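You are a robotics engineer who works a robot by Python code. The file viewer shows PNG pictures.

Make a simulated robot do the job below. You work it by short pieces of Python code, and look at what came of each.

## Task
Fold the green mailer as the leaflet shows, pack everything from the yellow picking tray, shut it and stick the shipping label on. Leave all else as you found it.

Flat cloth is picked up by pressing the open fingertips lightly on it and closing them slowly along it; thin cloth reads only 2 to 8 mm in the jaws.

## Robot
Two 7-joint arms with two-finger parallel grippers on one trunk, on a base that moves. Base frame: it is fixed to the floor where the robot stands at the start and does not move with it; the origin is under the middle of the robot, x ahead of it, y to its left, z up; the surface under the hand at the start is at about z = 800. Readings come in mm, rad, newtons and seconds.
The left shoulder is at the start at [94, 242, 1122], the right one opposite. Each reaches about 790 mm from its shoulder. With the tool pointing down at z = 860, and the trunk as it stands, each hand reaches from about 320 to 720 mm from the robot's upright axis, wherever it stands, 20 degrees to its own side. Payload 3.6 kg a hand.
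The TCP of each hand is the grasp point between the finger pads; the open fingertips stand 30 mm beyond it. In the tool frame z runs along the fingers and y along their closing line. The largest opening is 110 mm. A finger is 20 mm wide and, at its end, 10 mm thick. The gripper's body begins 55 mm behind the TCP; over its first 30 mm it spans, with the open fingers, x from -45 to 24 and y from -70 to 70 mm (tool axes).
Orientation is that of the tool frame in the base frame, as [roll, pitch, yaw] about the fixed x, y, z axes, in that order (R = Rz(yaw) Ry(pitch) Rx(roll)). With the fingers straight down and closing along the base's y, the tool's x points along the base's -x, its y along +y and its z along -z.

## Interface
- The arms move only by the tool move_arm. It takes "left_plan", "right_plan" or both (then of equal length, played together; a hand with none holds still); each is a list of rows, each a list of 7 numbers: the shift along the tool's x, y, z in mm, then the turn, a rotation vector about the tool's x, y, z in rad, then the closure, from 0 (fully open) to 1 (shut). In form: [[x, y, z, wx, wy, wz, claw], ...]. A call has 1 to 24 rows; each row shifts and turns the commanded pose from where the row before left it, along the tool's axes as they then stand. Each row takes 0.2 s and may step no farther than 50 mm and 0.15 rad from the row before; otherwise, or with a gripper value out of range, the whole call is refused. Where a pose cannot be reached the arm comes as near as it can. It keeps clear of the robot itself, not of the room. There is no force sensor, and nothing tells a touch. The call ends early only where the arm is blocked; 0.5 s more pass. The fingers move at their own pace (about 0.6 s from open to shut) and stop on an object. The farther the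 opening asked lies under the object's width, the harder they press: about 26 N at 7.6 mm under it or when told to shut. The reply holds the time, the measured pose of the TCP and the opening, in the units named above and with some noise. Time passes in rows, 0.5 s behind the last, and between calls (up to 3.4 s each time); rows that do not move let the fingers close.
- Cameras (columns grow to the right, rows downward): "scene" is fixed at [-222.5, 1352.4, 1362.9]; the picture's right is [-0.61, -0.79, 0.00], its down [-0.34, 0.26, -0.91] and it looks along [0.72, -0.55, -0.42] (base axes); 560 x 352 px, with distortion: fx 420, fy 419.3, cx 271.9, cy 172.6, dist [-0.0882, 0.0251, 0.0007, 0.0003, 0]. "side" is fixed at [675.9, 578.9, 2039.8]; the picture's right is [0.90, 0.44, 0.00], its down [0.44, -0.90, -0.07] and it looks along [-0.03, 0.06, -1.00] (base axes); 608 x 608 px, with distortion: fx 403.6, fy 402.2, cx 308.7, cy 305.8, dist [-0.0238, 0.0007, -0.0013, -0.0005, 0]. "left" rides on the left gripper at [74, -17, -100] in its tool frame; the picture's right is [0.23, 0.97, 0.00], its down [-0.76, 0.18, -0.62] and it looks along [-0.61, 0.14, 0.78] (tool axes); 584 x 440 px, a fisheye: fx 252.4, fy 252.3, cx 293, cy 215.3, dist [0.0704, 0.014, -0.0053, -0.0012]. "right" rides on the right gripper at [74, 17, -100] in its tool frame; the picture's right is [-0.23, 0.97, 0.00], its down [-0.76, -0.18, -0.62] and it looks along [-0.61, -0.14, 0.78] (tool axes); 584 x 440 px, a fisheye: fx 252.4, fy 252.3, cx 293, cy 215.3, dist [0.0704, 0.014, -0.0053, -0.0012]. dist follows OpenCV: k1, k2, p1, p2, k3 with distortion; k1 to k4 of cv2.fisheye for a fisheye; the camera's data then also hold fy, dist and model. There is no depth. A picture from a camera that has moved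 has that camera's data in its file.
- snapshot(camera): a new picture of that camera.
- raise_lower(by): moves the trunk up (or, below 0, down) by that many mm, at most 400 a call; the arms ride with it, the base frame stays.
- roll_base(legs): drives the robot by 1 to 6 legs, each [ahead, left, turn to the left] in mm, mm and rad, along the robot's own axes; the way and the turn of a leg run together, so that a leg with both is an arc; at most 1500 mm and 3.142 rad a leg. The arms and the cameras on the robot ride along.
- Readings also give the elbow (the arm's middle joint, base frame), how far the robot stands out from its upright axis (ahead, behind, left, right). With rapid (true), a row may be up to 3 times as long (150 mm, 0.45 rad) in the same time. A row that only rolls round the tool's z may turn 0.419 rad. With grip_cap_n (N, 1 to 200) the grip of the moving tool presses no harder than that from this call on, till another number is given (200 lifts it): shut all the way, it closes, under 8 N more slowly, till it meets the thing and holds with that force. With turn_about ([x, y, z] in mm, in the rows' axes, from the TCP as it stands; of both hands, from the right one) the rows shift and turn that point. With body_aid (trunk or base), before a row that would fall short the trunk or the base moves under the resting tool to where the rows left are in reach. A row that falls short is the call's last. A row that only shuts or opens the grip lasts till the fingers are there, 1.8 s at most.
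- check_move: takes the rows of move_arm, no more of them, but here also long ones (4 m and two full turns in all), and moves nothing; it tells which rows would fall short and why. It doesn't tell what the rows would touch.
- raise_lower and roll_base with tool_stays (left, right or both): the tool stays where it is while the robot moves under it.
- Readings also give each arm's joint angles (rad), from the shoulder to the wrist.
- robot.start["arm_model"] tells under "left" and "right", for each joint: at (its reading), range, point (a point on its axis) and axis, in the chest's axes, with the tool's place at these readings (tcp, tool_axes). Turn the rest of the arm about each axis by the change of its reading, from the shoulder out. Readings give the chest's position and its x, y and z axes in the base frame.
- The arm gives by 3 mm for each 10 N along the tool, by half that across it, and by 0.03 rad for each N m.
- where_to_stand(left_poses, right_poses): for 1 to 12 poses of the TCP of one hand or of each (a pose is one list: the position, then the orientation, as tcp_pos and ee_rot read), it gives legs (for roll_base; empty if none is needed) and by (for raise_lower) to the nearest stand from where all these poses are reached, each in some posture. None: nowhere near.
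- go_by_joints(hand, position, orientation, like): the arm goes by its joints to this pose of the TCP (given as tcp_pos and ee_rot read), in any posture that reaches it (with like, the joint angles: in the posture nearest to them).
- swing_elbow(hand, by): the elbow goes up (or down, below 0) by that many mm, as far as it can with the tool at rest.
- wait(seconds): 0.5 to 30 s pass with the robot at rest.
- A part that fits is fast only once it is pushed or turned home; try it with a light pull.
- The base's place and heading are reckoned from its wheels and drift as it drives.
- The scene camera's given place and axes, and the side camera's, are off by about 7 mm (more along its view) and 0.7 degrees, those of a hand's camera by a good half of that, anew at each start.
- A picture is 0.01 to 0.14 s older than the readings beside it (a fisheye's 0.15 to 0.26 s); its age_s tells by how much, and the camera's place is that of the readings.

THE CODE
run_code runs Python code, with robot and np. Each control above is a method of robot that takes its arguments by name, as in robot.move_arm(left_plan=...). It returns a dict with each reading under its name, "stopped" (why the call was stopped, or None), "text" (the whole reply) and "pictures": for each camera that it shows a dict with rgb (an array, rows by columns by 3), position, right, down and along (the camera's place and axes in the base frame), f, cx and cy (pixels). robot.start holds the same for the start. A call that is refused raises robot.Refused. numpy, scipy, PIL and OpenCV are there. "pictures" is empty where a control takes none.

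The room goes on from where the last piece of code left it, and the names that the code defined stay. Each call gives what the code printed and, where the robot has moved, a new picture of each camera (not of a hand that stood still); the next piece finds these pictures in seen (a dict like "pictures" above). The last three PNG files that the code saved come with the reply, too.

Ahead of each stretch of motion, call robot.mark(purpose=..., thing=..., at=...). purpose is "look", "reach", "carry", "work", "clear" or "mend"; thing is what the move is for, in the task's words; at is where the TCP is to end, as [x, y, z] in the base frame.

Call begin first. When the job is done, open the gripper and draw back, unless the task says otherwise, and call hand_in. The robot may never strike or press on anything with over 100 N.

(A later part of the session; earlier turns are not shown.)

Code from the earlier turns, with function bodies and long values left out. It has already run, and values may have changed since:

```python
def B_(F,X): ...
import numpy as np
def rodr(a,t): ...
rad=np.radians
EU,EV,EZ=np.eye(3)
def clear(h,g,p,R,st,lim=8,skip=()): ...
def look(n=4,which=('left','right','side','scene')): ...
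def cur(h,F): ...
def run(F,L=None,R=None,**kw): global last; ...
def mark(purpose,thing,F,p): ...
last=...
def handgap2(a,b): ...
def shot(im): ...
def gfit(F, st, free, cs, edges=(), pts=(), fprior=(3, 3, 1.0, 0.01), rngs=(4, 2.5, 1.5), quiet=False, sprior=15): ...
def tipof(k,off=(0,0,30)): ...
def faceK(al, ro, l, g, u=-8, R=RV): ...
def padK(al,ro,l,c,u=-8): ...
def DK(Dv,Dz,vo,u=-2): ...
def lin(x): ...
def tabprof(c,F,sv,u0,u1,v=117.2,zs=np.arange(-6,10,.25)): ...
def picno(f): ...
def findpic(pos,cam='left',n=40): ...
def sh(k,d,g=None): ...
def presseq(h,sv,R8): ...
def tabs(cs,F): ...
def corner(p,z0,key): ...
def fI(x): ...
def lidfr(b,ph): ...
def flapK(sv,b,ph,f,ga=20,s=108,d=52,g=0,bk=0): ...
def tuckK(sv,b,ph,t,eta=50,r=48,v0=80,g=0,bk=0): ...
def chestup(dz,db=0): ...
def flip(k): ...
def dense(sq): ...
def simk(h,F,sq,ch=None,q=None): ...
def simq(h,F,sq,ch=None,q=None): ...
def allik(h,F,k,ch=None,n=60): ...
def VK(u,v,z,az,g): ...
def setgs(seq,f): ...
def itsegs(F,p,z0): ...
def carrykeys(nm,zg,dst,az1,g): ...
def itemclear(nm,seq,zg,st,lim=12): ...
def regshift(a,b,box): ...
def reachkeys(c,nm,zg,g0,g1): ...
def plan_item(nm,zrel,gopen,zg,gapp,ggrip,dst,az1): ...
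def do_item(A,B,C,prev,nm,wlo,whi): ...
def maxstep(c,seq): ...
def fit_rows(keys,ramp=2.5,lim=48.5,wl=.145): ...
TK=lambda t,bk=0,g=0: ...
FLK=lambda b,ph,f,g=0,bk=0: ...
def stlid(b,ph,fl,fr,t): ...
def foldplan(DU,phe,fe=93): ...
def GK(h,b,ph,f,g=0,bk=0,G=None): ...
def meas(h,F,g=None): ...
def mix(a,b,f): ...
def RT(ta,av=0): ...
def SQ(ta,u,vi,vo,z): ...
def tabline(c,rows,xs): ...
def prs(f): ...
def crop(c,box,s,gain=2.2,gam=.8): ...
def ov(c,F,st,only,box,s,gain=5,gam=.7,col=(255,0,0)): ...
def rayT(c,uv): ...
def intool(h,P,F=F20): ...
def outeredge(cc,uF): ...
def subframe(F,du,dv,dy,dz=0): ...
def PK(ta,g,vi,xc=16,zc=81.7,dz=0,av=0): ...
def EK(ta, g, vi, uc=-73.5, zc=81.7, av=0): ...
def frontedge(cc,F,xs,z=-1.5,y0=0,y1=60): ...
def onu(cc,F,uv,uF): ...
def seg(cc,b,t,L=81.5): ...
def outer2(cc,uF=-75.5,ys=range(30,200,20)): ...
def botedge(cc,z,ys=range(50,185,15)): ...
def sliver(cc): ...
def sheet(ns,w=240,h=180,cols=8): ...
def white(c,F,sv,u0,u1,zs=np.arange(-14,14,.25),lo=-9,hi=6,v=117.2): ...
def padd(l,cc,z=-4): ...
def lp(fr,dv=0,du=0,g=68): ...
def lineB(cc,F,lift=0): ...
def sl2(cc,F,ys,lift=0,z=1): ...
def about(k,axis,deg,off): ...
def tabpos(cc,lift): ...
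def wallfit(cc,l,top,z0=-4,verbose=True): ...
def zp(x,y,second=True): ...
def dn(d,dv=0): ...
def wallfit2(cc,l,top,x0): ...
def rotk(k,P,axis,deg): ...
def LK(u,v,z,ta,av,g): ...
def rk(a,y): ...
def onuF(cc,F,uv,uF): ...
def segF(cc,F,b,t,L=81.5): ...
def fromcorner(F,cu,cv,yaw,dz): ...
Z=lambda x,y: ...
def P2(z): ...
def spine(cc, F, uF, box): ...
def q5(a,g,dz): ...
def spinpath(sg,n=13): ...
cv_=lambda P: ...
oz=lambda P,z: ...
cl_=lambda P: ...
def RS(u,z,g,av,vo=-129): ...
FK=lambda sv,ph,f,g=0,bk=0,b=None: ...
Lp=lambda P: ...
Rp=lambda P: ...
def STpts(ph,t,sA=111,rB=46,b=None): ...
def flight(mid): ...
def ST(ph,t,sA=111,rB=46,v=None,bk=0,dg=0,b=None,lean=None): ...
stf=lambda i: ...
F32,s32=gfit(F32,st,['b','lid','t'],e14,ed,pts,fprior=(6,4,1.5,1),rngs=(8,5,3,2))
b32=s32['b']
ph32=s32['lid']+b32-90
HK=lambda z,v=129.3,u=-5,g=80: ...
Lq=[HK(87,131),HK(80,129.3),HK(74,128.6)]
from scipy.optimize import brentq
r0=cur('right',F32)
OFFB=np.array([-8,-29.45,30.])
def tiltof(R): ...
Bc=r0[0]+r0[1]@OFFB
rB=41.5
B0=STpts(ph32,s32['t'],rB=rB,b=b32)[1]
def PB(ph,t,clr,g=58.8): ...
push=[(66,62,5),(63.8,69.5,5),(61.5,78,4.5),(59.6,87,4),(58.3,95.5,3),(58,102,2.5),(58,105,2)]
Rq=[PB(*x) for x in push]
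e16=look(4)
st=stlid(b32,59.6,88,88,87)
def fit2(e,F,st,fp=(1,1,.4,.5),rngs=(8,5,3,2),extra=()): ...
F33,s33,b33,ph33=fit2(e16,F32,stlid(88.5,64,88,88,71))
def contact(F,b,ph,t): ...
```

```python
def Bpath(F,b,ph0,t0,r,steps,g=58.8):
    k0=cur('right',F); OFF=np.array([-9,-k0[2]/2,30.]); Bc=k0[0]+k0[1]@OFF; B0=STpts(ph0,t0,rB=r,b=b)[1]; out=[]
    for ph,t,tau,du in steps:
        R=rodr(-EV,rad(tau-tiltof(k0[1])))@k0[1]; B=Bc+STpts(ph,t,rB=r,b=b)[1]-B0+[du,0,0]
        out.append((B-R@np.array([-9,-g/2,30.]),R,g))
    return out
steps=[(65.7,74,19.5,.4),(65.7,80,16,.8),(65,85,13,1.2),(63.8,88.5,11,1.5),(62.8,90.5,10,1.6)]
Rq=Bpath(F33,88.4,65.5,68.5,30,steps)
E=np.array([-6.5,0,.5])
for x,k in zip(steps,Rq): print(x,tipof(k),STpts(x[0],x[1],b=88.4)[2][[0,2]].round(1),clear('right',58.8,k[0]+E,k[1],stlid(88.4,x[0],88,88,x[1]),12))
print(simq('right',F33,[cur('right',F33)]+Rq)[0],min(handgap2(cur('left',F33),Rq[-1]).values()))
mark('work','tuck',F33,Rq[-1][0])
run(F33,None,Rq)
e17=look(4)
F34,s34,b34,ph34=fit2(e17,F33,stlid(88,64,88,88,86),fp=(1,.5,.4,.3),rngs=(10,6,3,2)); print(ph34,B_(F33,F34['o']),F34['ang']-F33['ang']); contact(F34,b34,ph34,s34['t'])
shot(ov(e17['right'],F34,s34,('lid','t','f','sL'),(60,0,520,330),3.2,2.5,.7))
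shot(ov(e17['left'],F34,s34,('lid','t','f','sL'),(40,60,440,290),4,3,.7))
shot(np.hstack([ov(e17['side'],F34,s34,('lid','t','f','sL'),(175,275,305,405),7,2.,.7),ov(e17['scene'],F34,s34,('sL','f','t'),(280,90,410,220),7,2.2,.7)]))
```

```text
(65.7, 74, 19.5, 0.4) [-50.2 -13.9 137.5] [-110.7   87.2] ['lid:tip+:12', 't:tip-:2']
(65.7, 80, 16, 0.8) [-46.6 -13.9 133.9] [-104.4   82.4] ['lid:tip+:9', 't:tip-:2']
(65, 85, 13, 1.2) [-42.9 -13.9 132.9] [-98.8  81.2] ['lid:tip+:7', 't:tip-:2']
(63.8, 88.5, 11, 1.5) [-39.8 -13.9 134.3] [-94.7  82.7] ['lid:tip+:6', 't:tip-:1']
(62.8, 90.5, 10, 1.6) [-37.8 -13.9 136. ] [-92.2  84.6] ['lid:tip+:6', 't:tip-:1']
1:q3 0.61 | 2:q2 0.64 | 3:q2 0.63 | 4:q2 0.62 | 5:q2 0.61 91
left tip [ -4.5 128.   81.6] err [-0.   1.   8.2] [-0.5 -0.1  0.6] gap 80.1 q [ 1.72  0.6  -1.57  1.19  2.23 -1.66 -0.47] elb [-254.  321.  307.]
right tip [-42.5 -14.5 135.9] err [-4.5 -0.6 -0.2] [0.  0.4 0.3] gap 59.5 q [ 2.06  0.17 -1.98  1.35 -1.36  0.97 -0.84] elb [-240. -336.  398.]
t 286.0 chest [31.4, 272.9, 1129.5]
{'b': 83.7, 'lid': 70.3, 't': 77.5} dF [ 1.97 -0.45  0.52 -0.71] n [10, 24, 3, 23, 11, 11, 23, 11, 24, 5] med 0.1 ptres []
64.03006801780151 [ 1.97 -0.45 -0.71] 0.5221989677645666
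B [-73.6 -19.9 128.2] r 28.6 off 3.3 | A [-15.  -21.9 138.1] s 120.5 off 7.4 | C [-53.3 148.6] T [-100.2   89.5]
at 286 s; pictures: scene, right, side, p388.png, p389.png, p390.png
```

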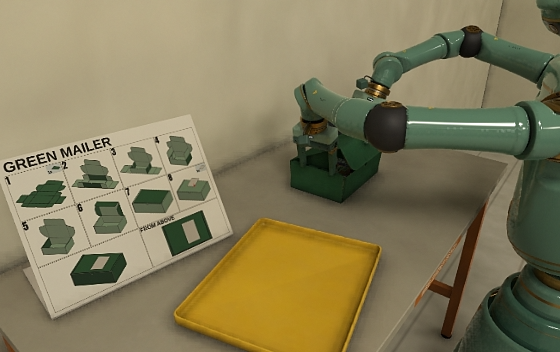

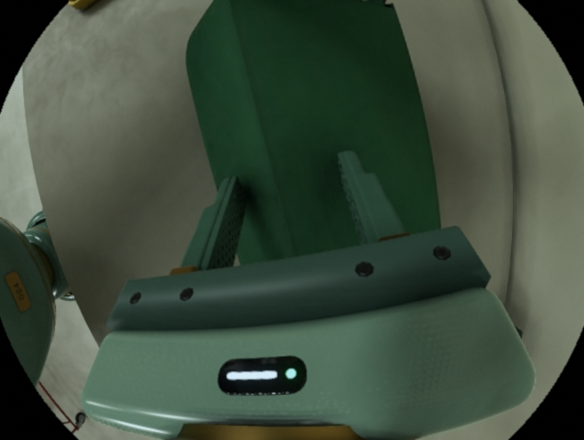

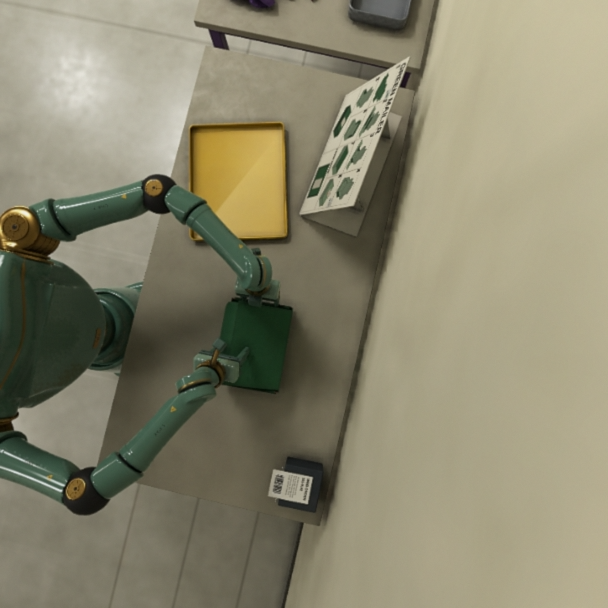

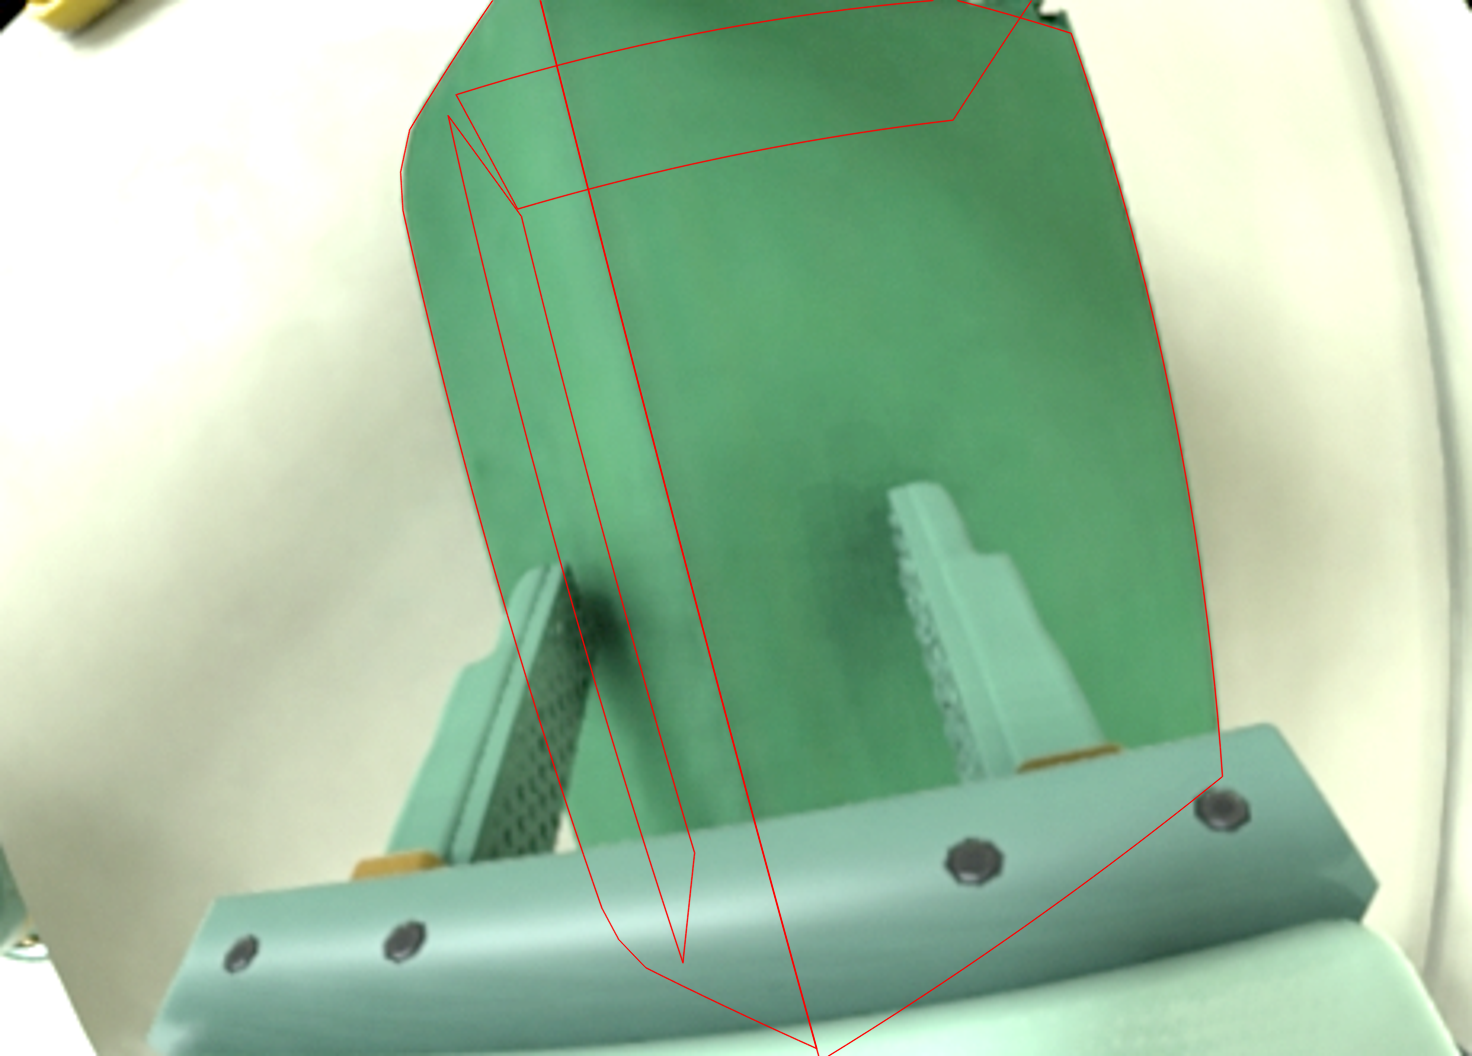

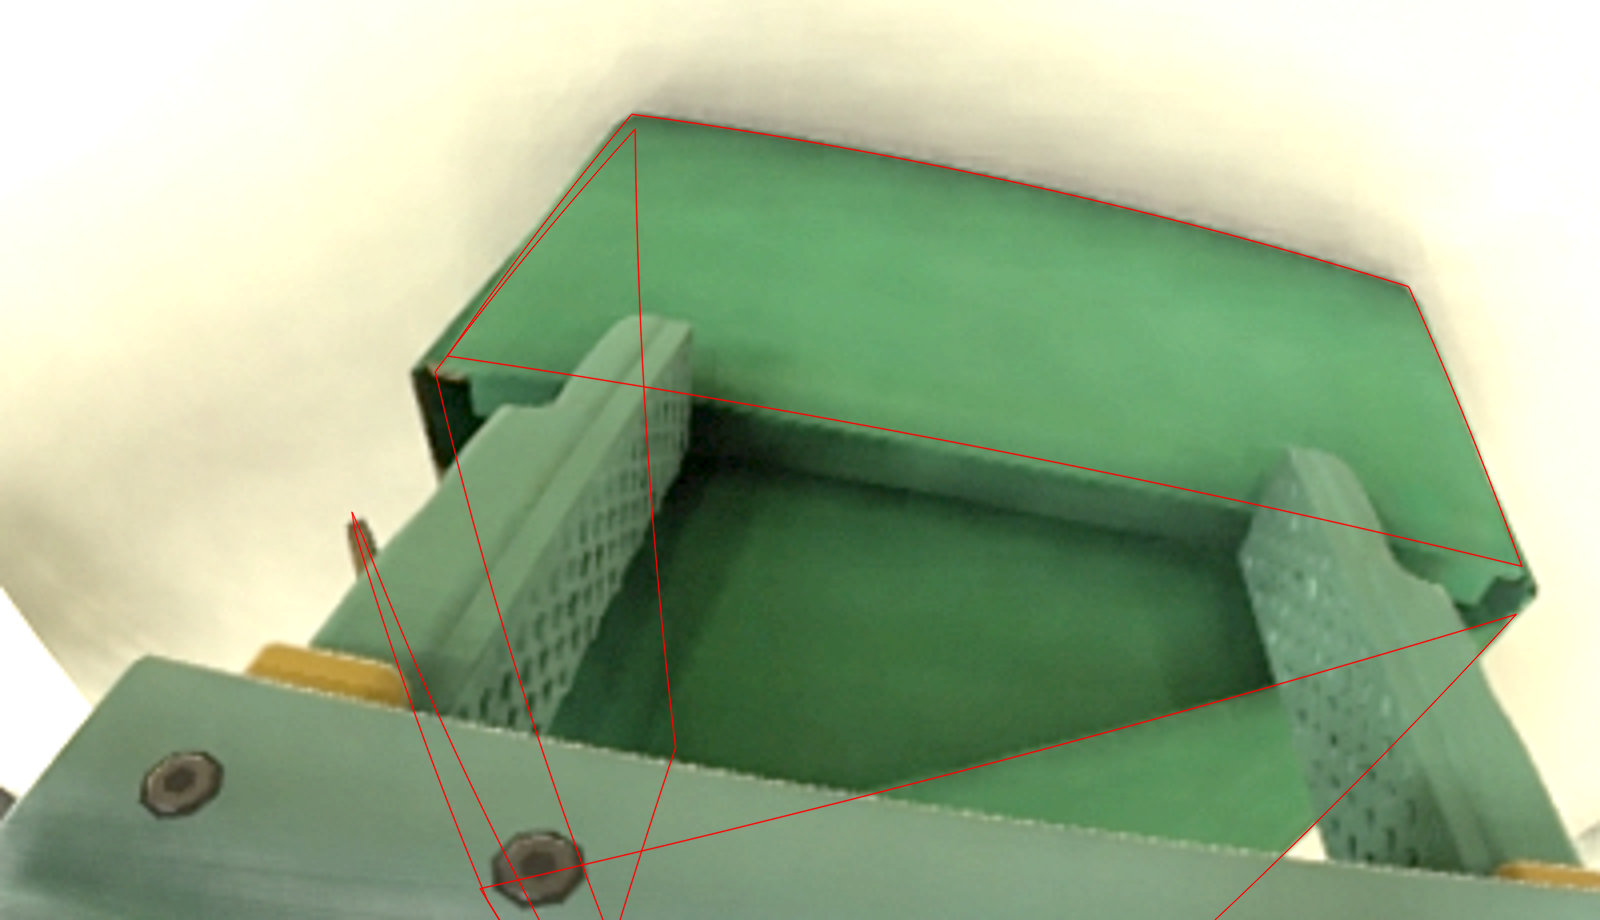

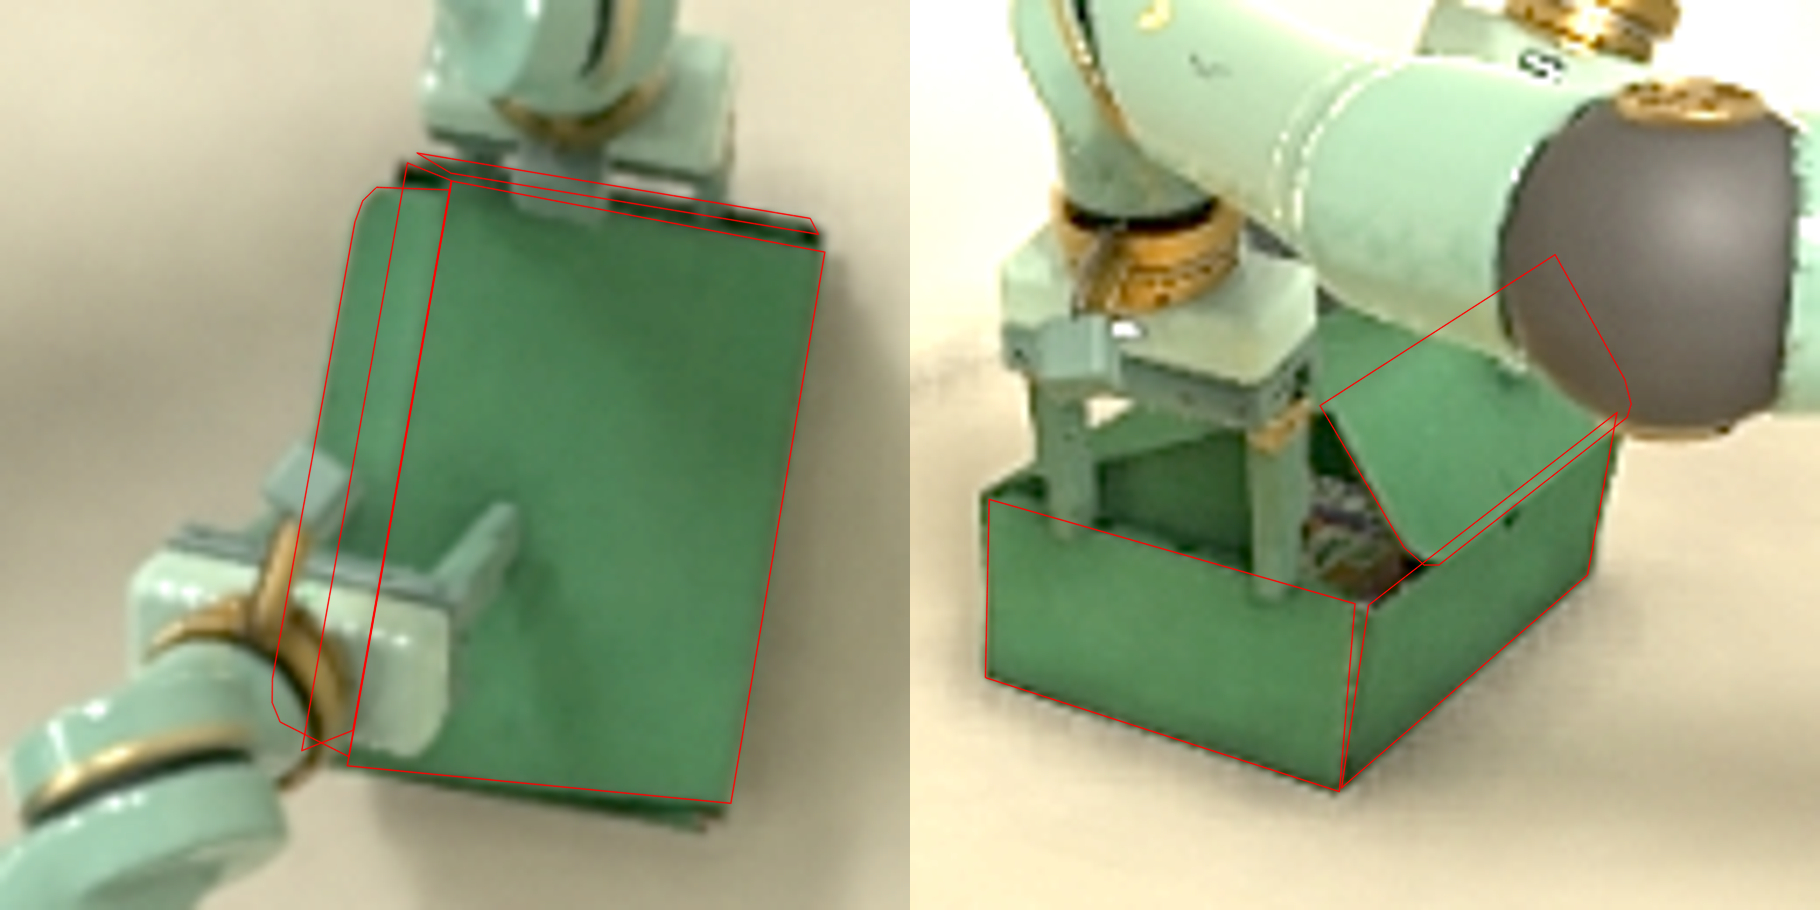

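```python
steps=[(63.4,81.5,10,.3),(62.3,86.5,10,.7),(61.2,92,10,1.2),(60.6,96.5,10,1.6)]
Rq=Bpath(F34,b34,64,77.5,28.6,steps)
E=np.array([-4.5,0,0])
for x,k in zip(steps,Rq): print(x,tipof(k),STpts(x[0],x[1],b=b34)[2][[0,2]].round(1),clear('right',58.8,k[0]+E,k[1],stlid(b34,x[0],88,88,x[1]),12))
run(F34,None,Rq)
e18=look(4)
F35,s35,b35,ph35=fit2(e18,F34,stlid(83,61,88,88,94),fp=(1,.5,.4,.3),rngs=(8,5,3,2)); print(ph35,B_(F34,F35['o']),F35['ang']-F34['ang']); contact(F35,b35,ph35,s35['t'])
shot(np.hstack([ov(e18['right'],F35,s35,('lid','t','f','sL'),(140,0,340,280),4.5,2.5,.7),crop(e18['right'],(140,0,340,280),4.5,2.5,.7)]))
shot(ov(e18['left'],F35,s35,('lid','t','f','sL'),(40,60,440,290),4,3,.7))
shot(np.hstack([ov(e18['side'],F35,s35,('lid','t','f','sL'),(185,275,315,405),7,2.,.7),crop(e18['scene'],(280,110,400,220),8.28,2.2,.7)[:910]]))
```

```text
(63.4, 81.5, 10, 0.3) [-37.6 -13.1 137.2] [-95.9  88.4] ['lid:tip+:6', 't:tip-:1']
(62.3, 86.5, 10, 0.7) [-34.2 -13.1 138.8] [-90.2  88.3] ['lid:tip+:7', 't:tip-:1']
(61.2, 92, 10, 1.2) [-30.4 -13.1 140.3] [-83.7  88.2] ['lid:tip+:7', 't:tip-:1']
(60.6, 96.5, 10, 1.6) [-27.4 -13.1 140.9] [-78.2  87.5] ['lid:tip+:9', 't:tip-:1']
left tip [ -5.2 128.7  82.3] err [0.  1.2 8.2] [-0.5 -0.1  0.8] gap 80.0 q [ 1.72  0.6  -1.57  1.2   2.23 -1.66 -0.46] elb [-253.  324.  308.]
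right tip [-33.2 -12.4 140.7] err [-5.5  0.7 -0.2] [0.  0.4 0.4] gap 59.6 q [ 2.05  0.15 -1.97  1.28 -1.35  1.   -0.9 ] elb [-243. -329.  396.]
t 287.1 chest [31.4, 273.0, 1129.5]
{'b': 83.2, 'lid': 69.8, 't': 90.5} dF [0.73 0.1  0.26 0.16] n [10, 24, 3, 23, 11, 11, 23, 11, 24, 6, 21] med 0.1 ptres []
63.02439312924935 [0.73 0.1  0.16] 0.25548830985472293
B [-63.  -18.5 132.1] r 22.1 off 2.1 | A [ -4.3 -20.6 142.1] s 113.5 off 13.4 | C [-51.3 151. ] T [-85.   83.4]
at 287 s; pictures: scene, right, side, p391.png, p392.png, p393.png
```

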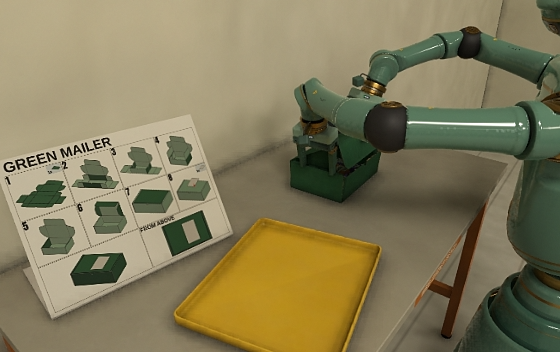

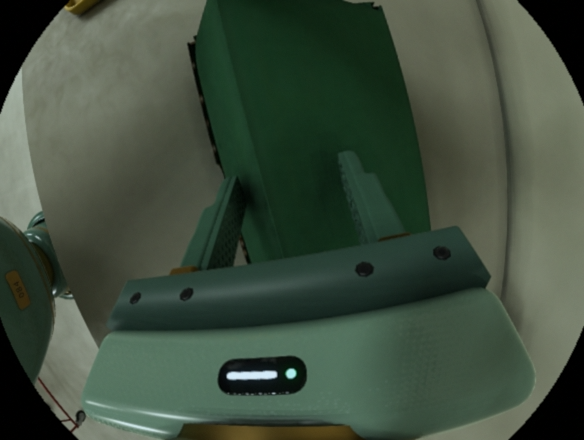

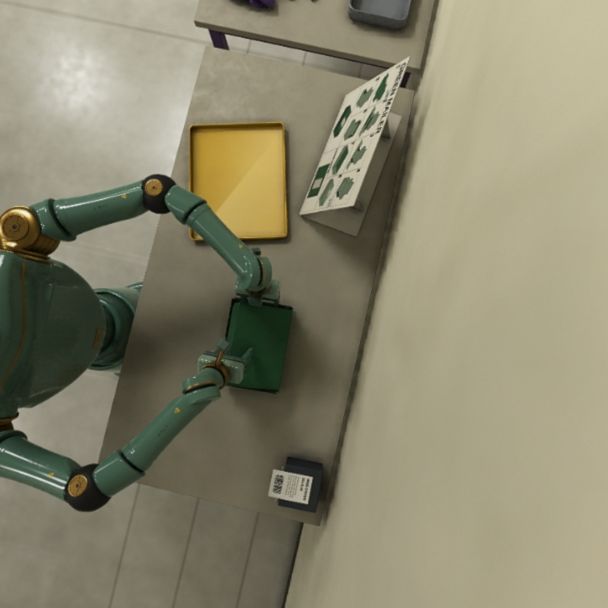

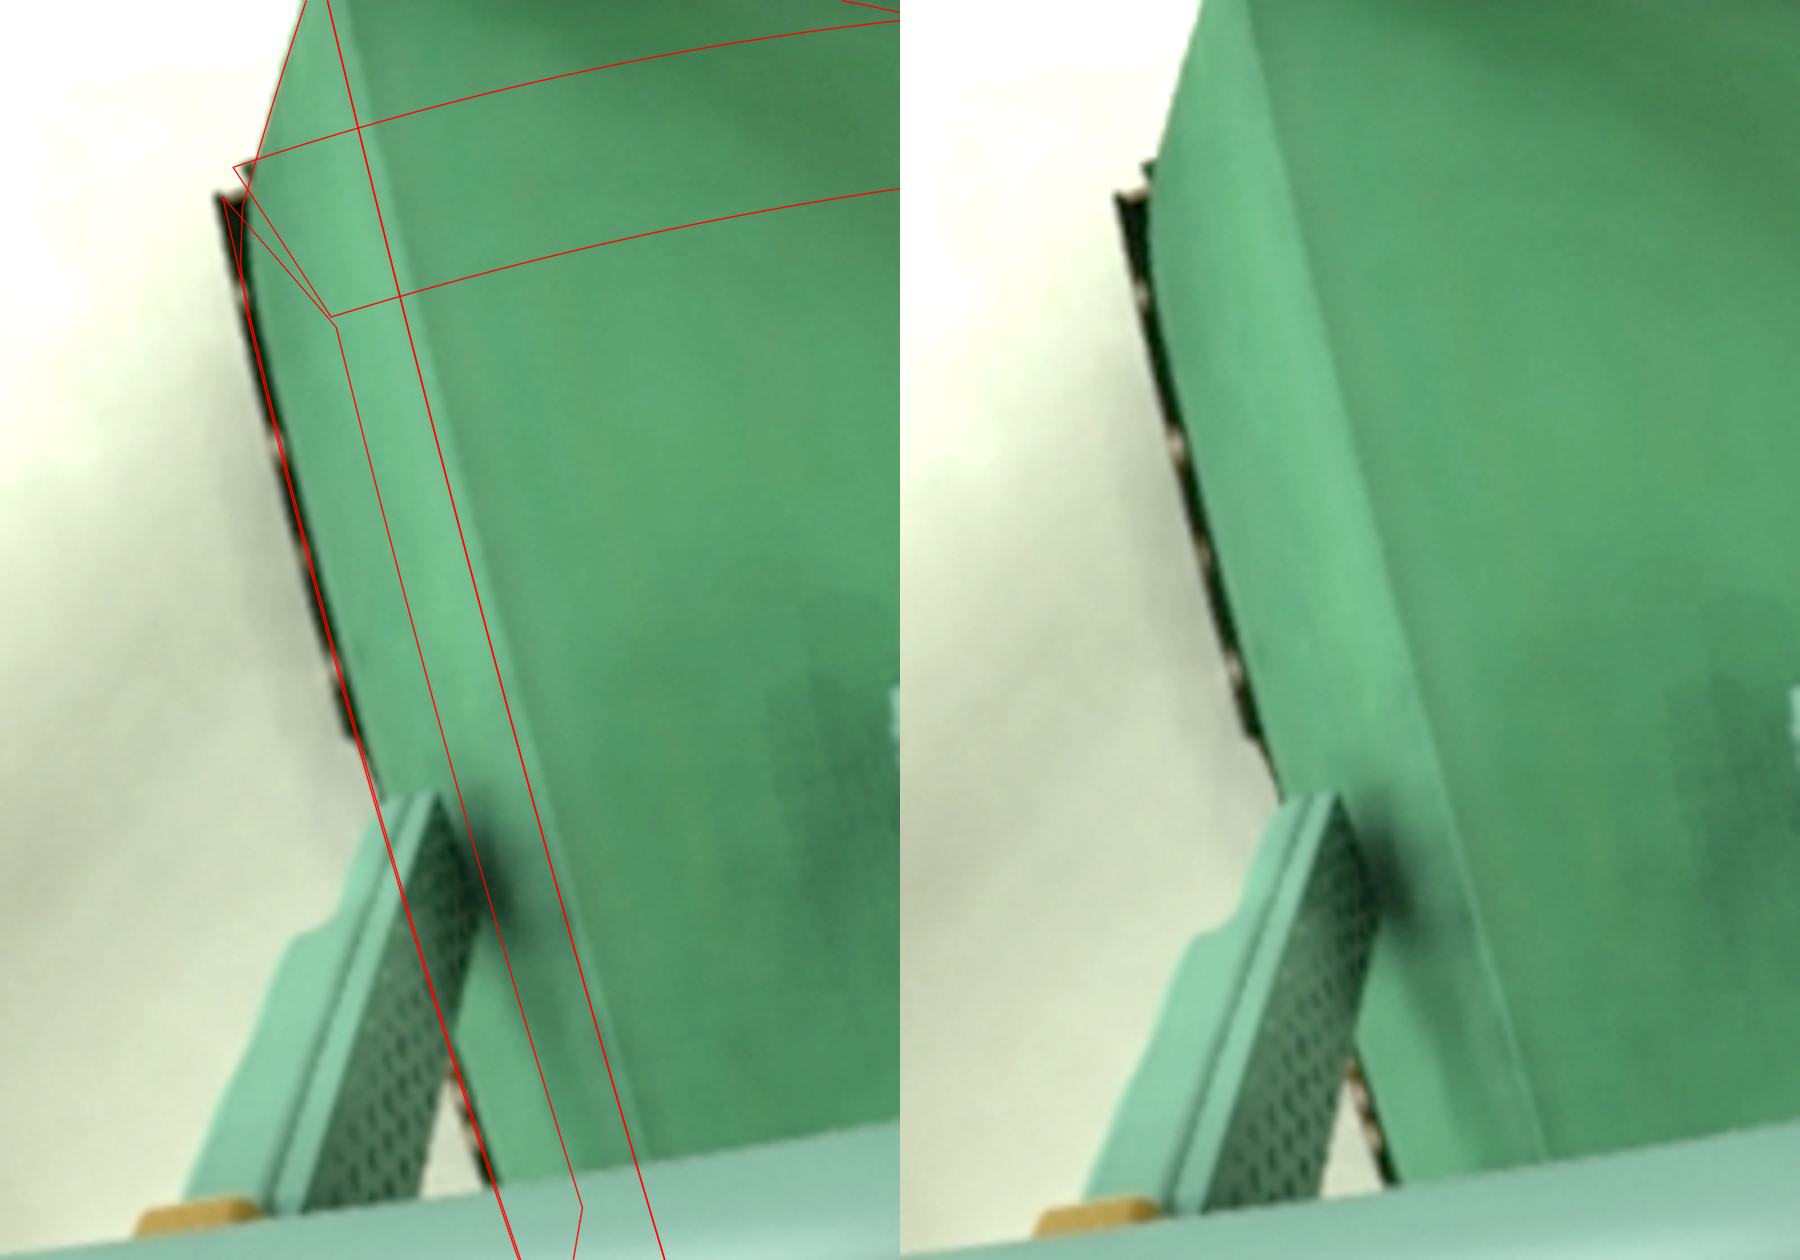

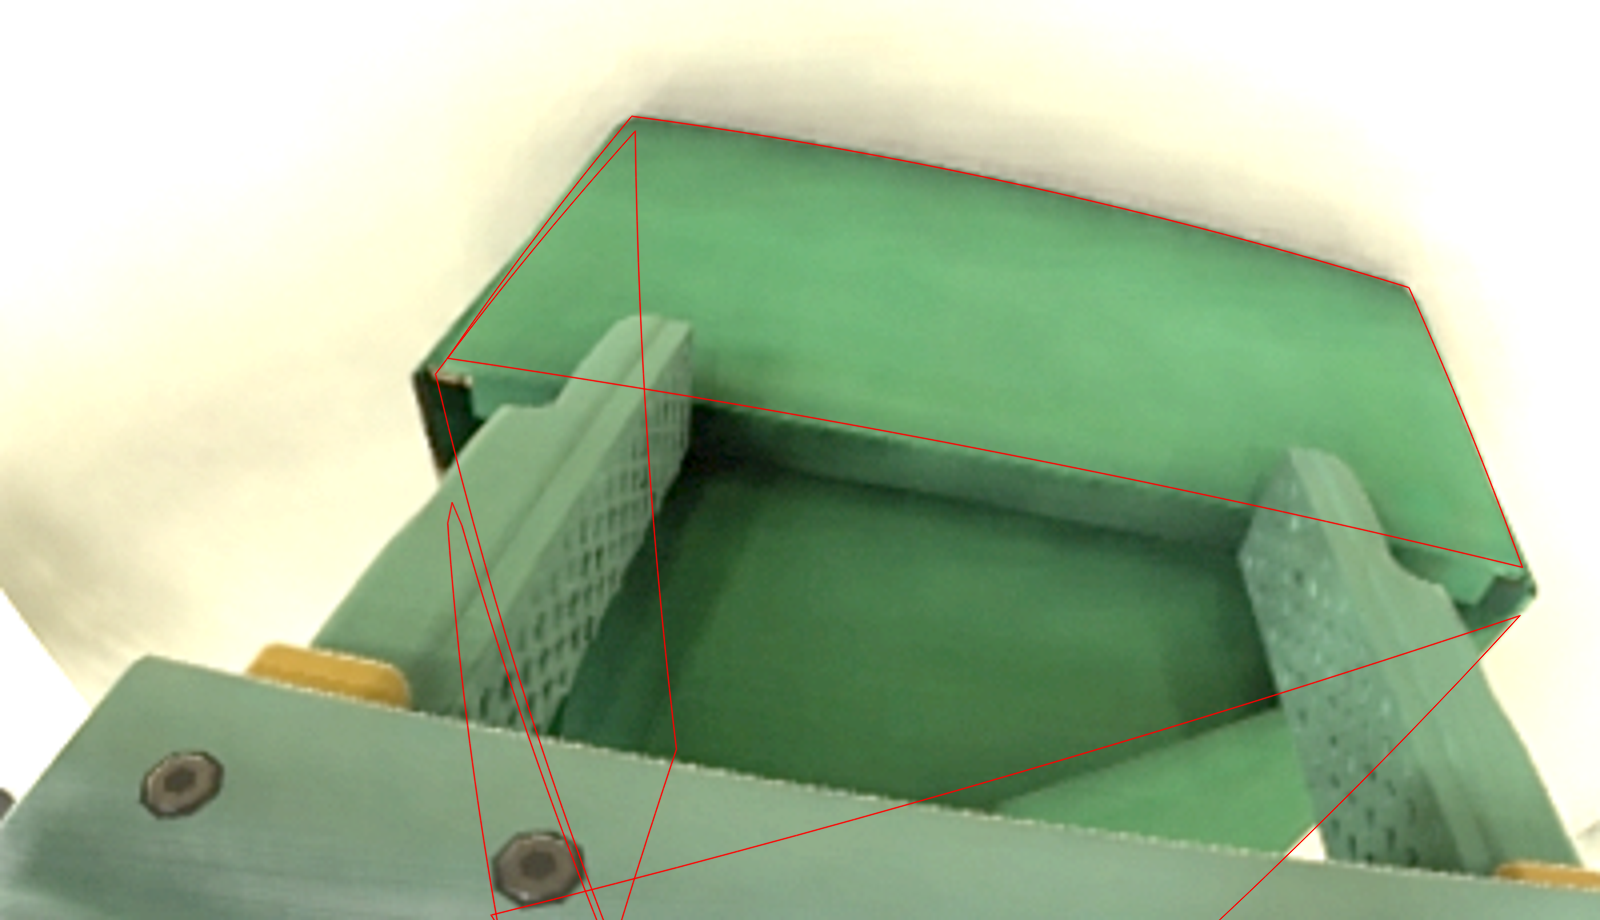

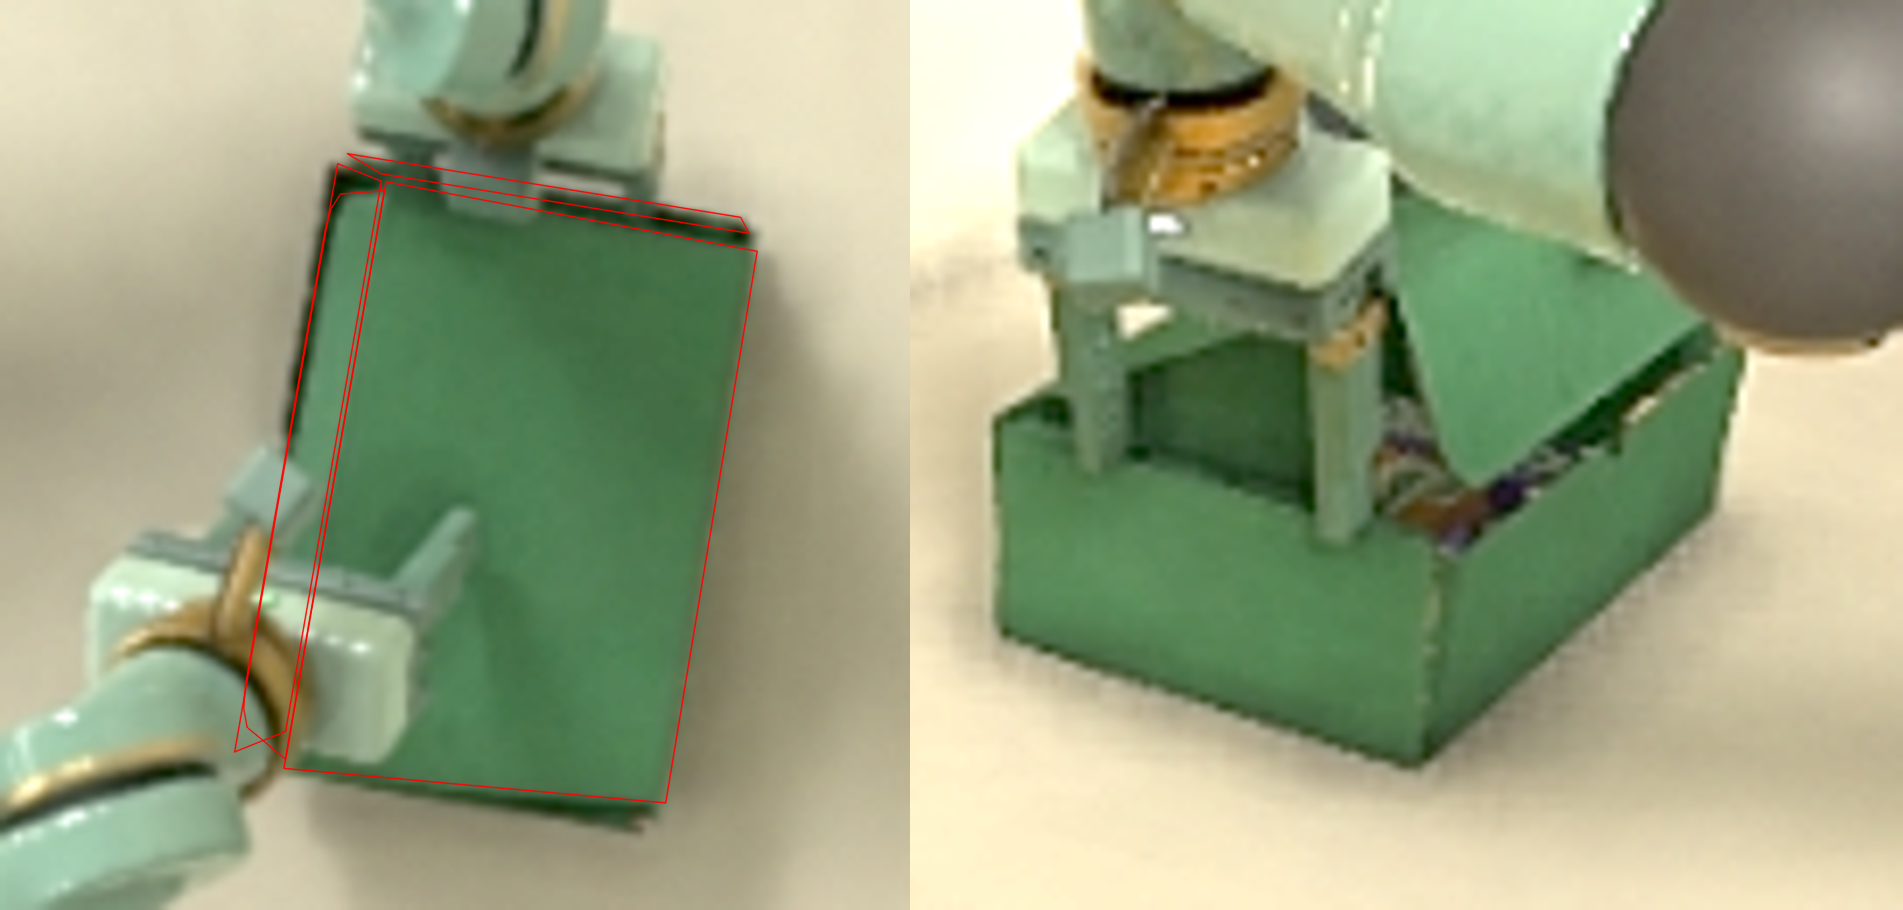

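```python
steps=[(62.5,96.5,10.5,0),(64.5,97.8,11.5,0),(67,98.2,13,0),(69,97.5,14,0)]
Rq=Bpath(F35,b35,61.5,95,26,steps)
E=np.array([-5.5,0,0])
for x,k in zip(steps,Rq): print(x,tipof(k),STpts(x[0],x[1],b=b35)[2][[0,2]].round(1),clear('right',58.8,k[0]+E,k[1],stlid(b35,x[0],88,88,x[1]),12))
mark('work','lid and tuck',F35,Rq[-1][0])
run(F35,None,Rq)
e19=look(4)
def fit3(e,F,st,fp=(.7,.5,.3,.3),rngs=(6,4,2)):
    ed=[('right','lid',(159.5,-10),(159.5,70),1),('right','lid',(0,-70),(0,100),1),('right','f',(80.2,25),(80.2,115),1),
    ('left','sL',(0,-80),(0,80),1),('left','sL',(0,82),(81,82),1),('left','lid',(45,114),(105,114),1),('left','lid',(0,0),(0,90),1),
    ('side','lid',(159.5,10),(159.5,100),1),('scene','sL',(0,-80),(0,80),1),('scene','sL',(0,82),(81,82),1),('scene','f',(0,-100),(0,122),1)]
    Fx,s=gfit(F,st,['b','lid','f'],e,ed,fprior=fp,rngs=rngs); return Fx,s,s['b'],s['lid']+s['b']-90
F36,s36,b36,ph36=fit3(e19,F35,stlid(83.5,69,88,88,97)); print(ph36); contact(F36,b36,ph36,97)
shot(np.hstack([ov(e19['right'],F36,s36,('lid','t','f','sL'),(140,0,440,280),3.2,2.5,.7),crop(e19['right'],(140,0,440,280),3.2,2.5,.7)]))
shot(ov(e19['left'],F36,s36,('lid','t','f','sL'),(40,60,440,290),4,3,.7))
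shot(np.hstack([ov(e19['side'],F36,s36,('lid','t','f','sL'),(185,275,315,405),7,2.,.7),crop(e19['scene'],(280,110,400,220),8.28,2.2,.7)[:910]]))
```

```text
(62.5, 96.5, 10.5, 0) [-28.5 -13.1 138.1] [-77.7  81.8] ['lid:tip+:8', 't:tip-:2']
(64.5, 97.8, 11.5, 0) [-29.8 -13.1 133. ] [-76.1  75.4] ['lid:tip+:8', 't:tip-:2']
(67, 98.2, 13, 0) [-31.7 -13.1 127. ] [-75.3  68. ] ['lid:tip+:7', 't:tip-:2']
(69, 97.5, 14, 0) [-33.4 -13.1 122.1] [-75.7  62.4] ['lid:tip+:7', 't:tip-:2']
left tip [ -4.7 128.   84.1] err [ 0.7  0.6 10.1] [-0.5 -0.1  0.8] gap 80.0 q [ 1.72  0.6  -1.57  1.2   2.23 -1.66 -0.46] elb [-253.  325.  308.]
right tip [-38.1 -12.6 123.3] err [-4.6  0.3  1.1] [0.2 0.4 0.1] gap 59.6 q [ 2.05  0.17 -2.01  1.39 -1.44  0.87 -0.75] elb [-244. -336.  395.]
t 288.2 chest [31.6, 272.7, 1129.4]
{'b': 85.1, 'lid': 75.5, 'f': 85.9} dF [ 1.47 -1.65 -0.16 -0.67] n [24, 12, 23, 11, 23, 11, 24] med 0.18 ptres []
70.60393537585446
B [-68.  -17.1 113.5] r 19.2 off 1.6 | A [-10.1 -19.5 127.5] s 108.8 off 13.3 | C [-62.3 131.9] T [-78.5  58.1]
at 288 s; pictures: scene, right, side, p394.png, p395.png, p396.png
```

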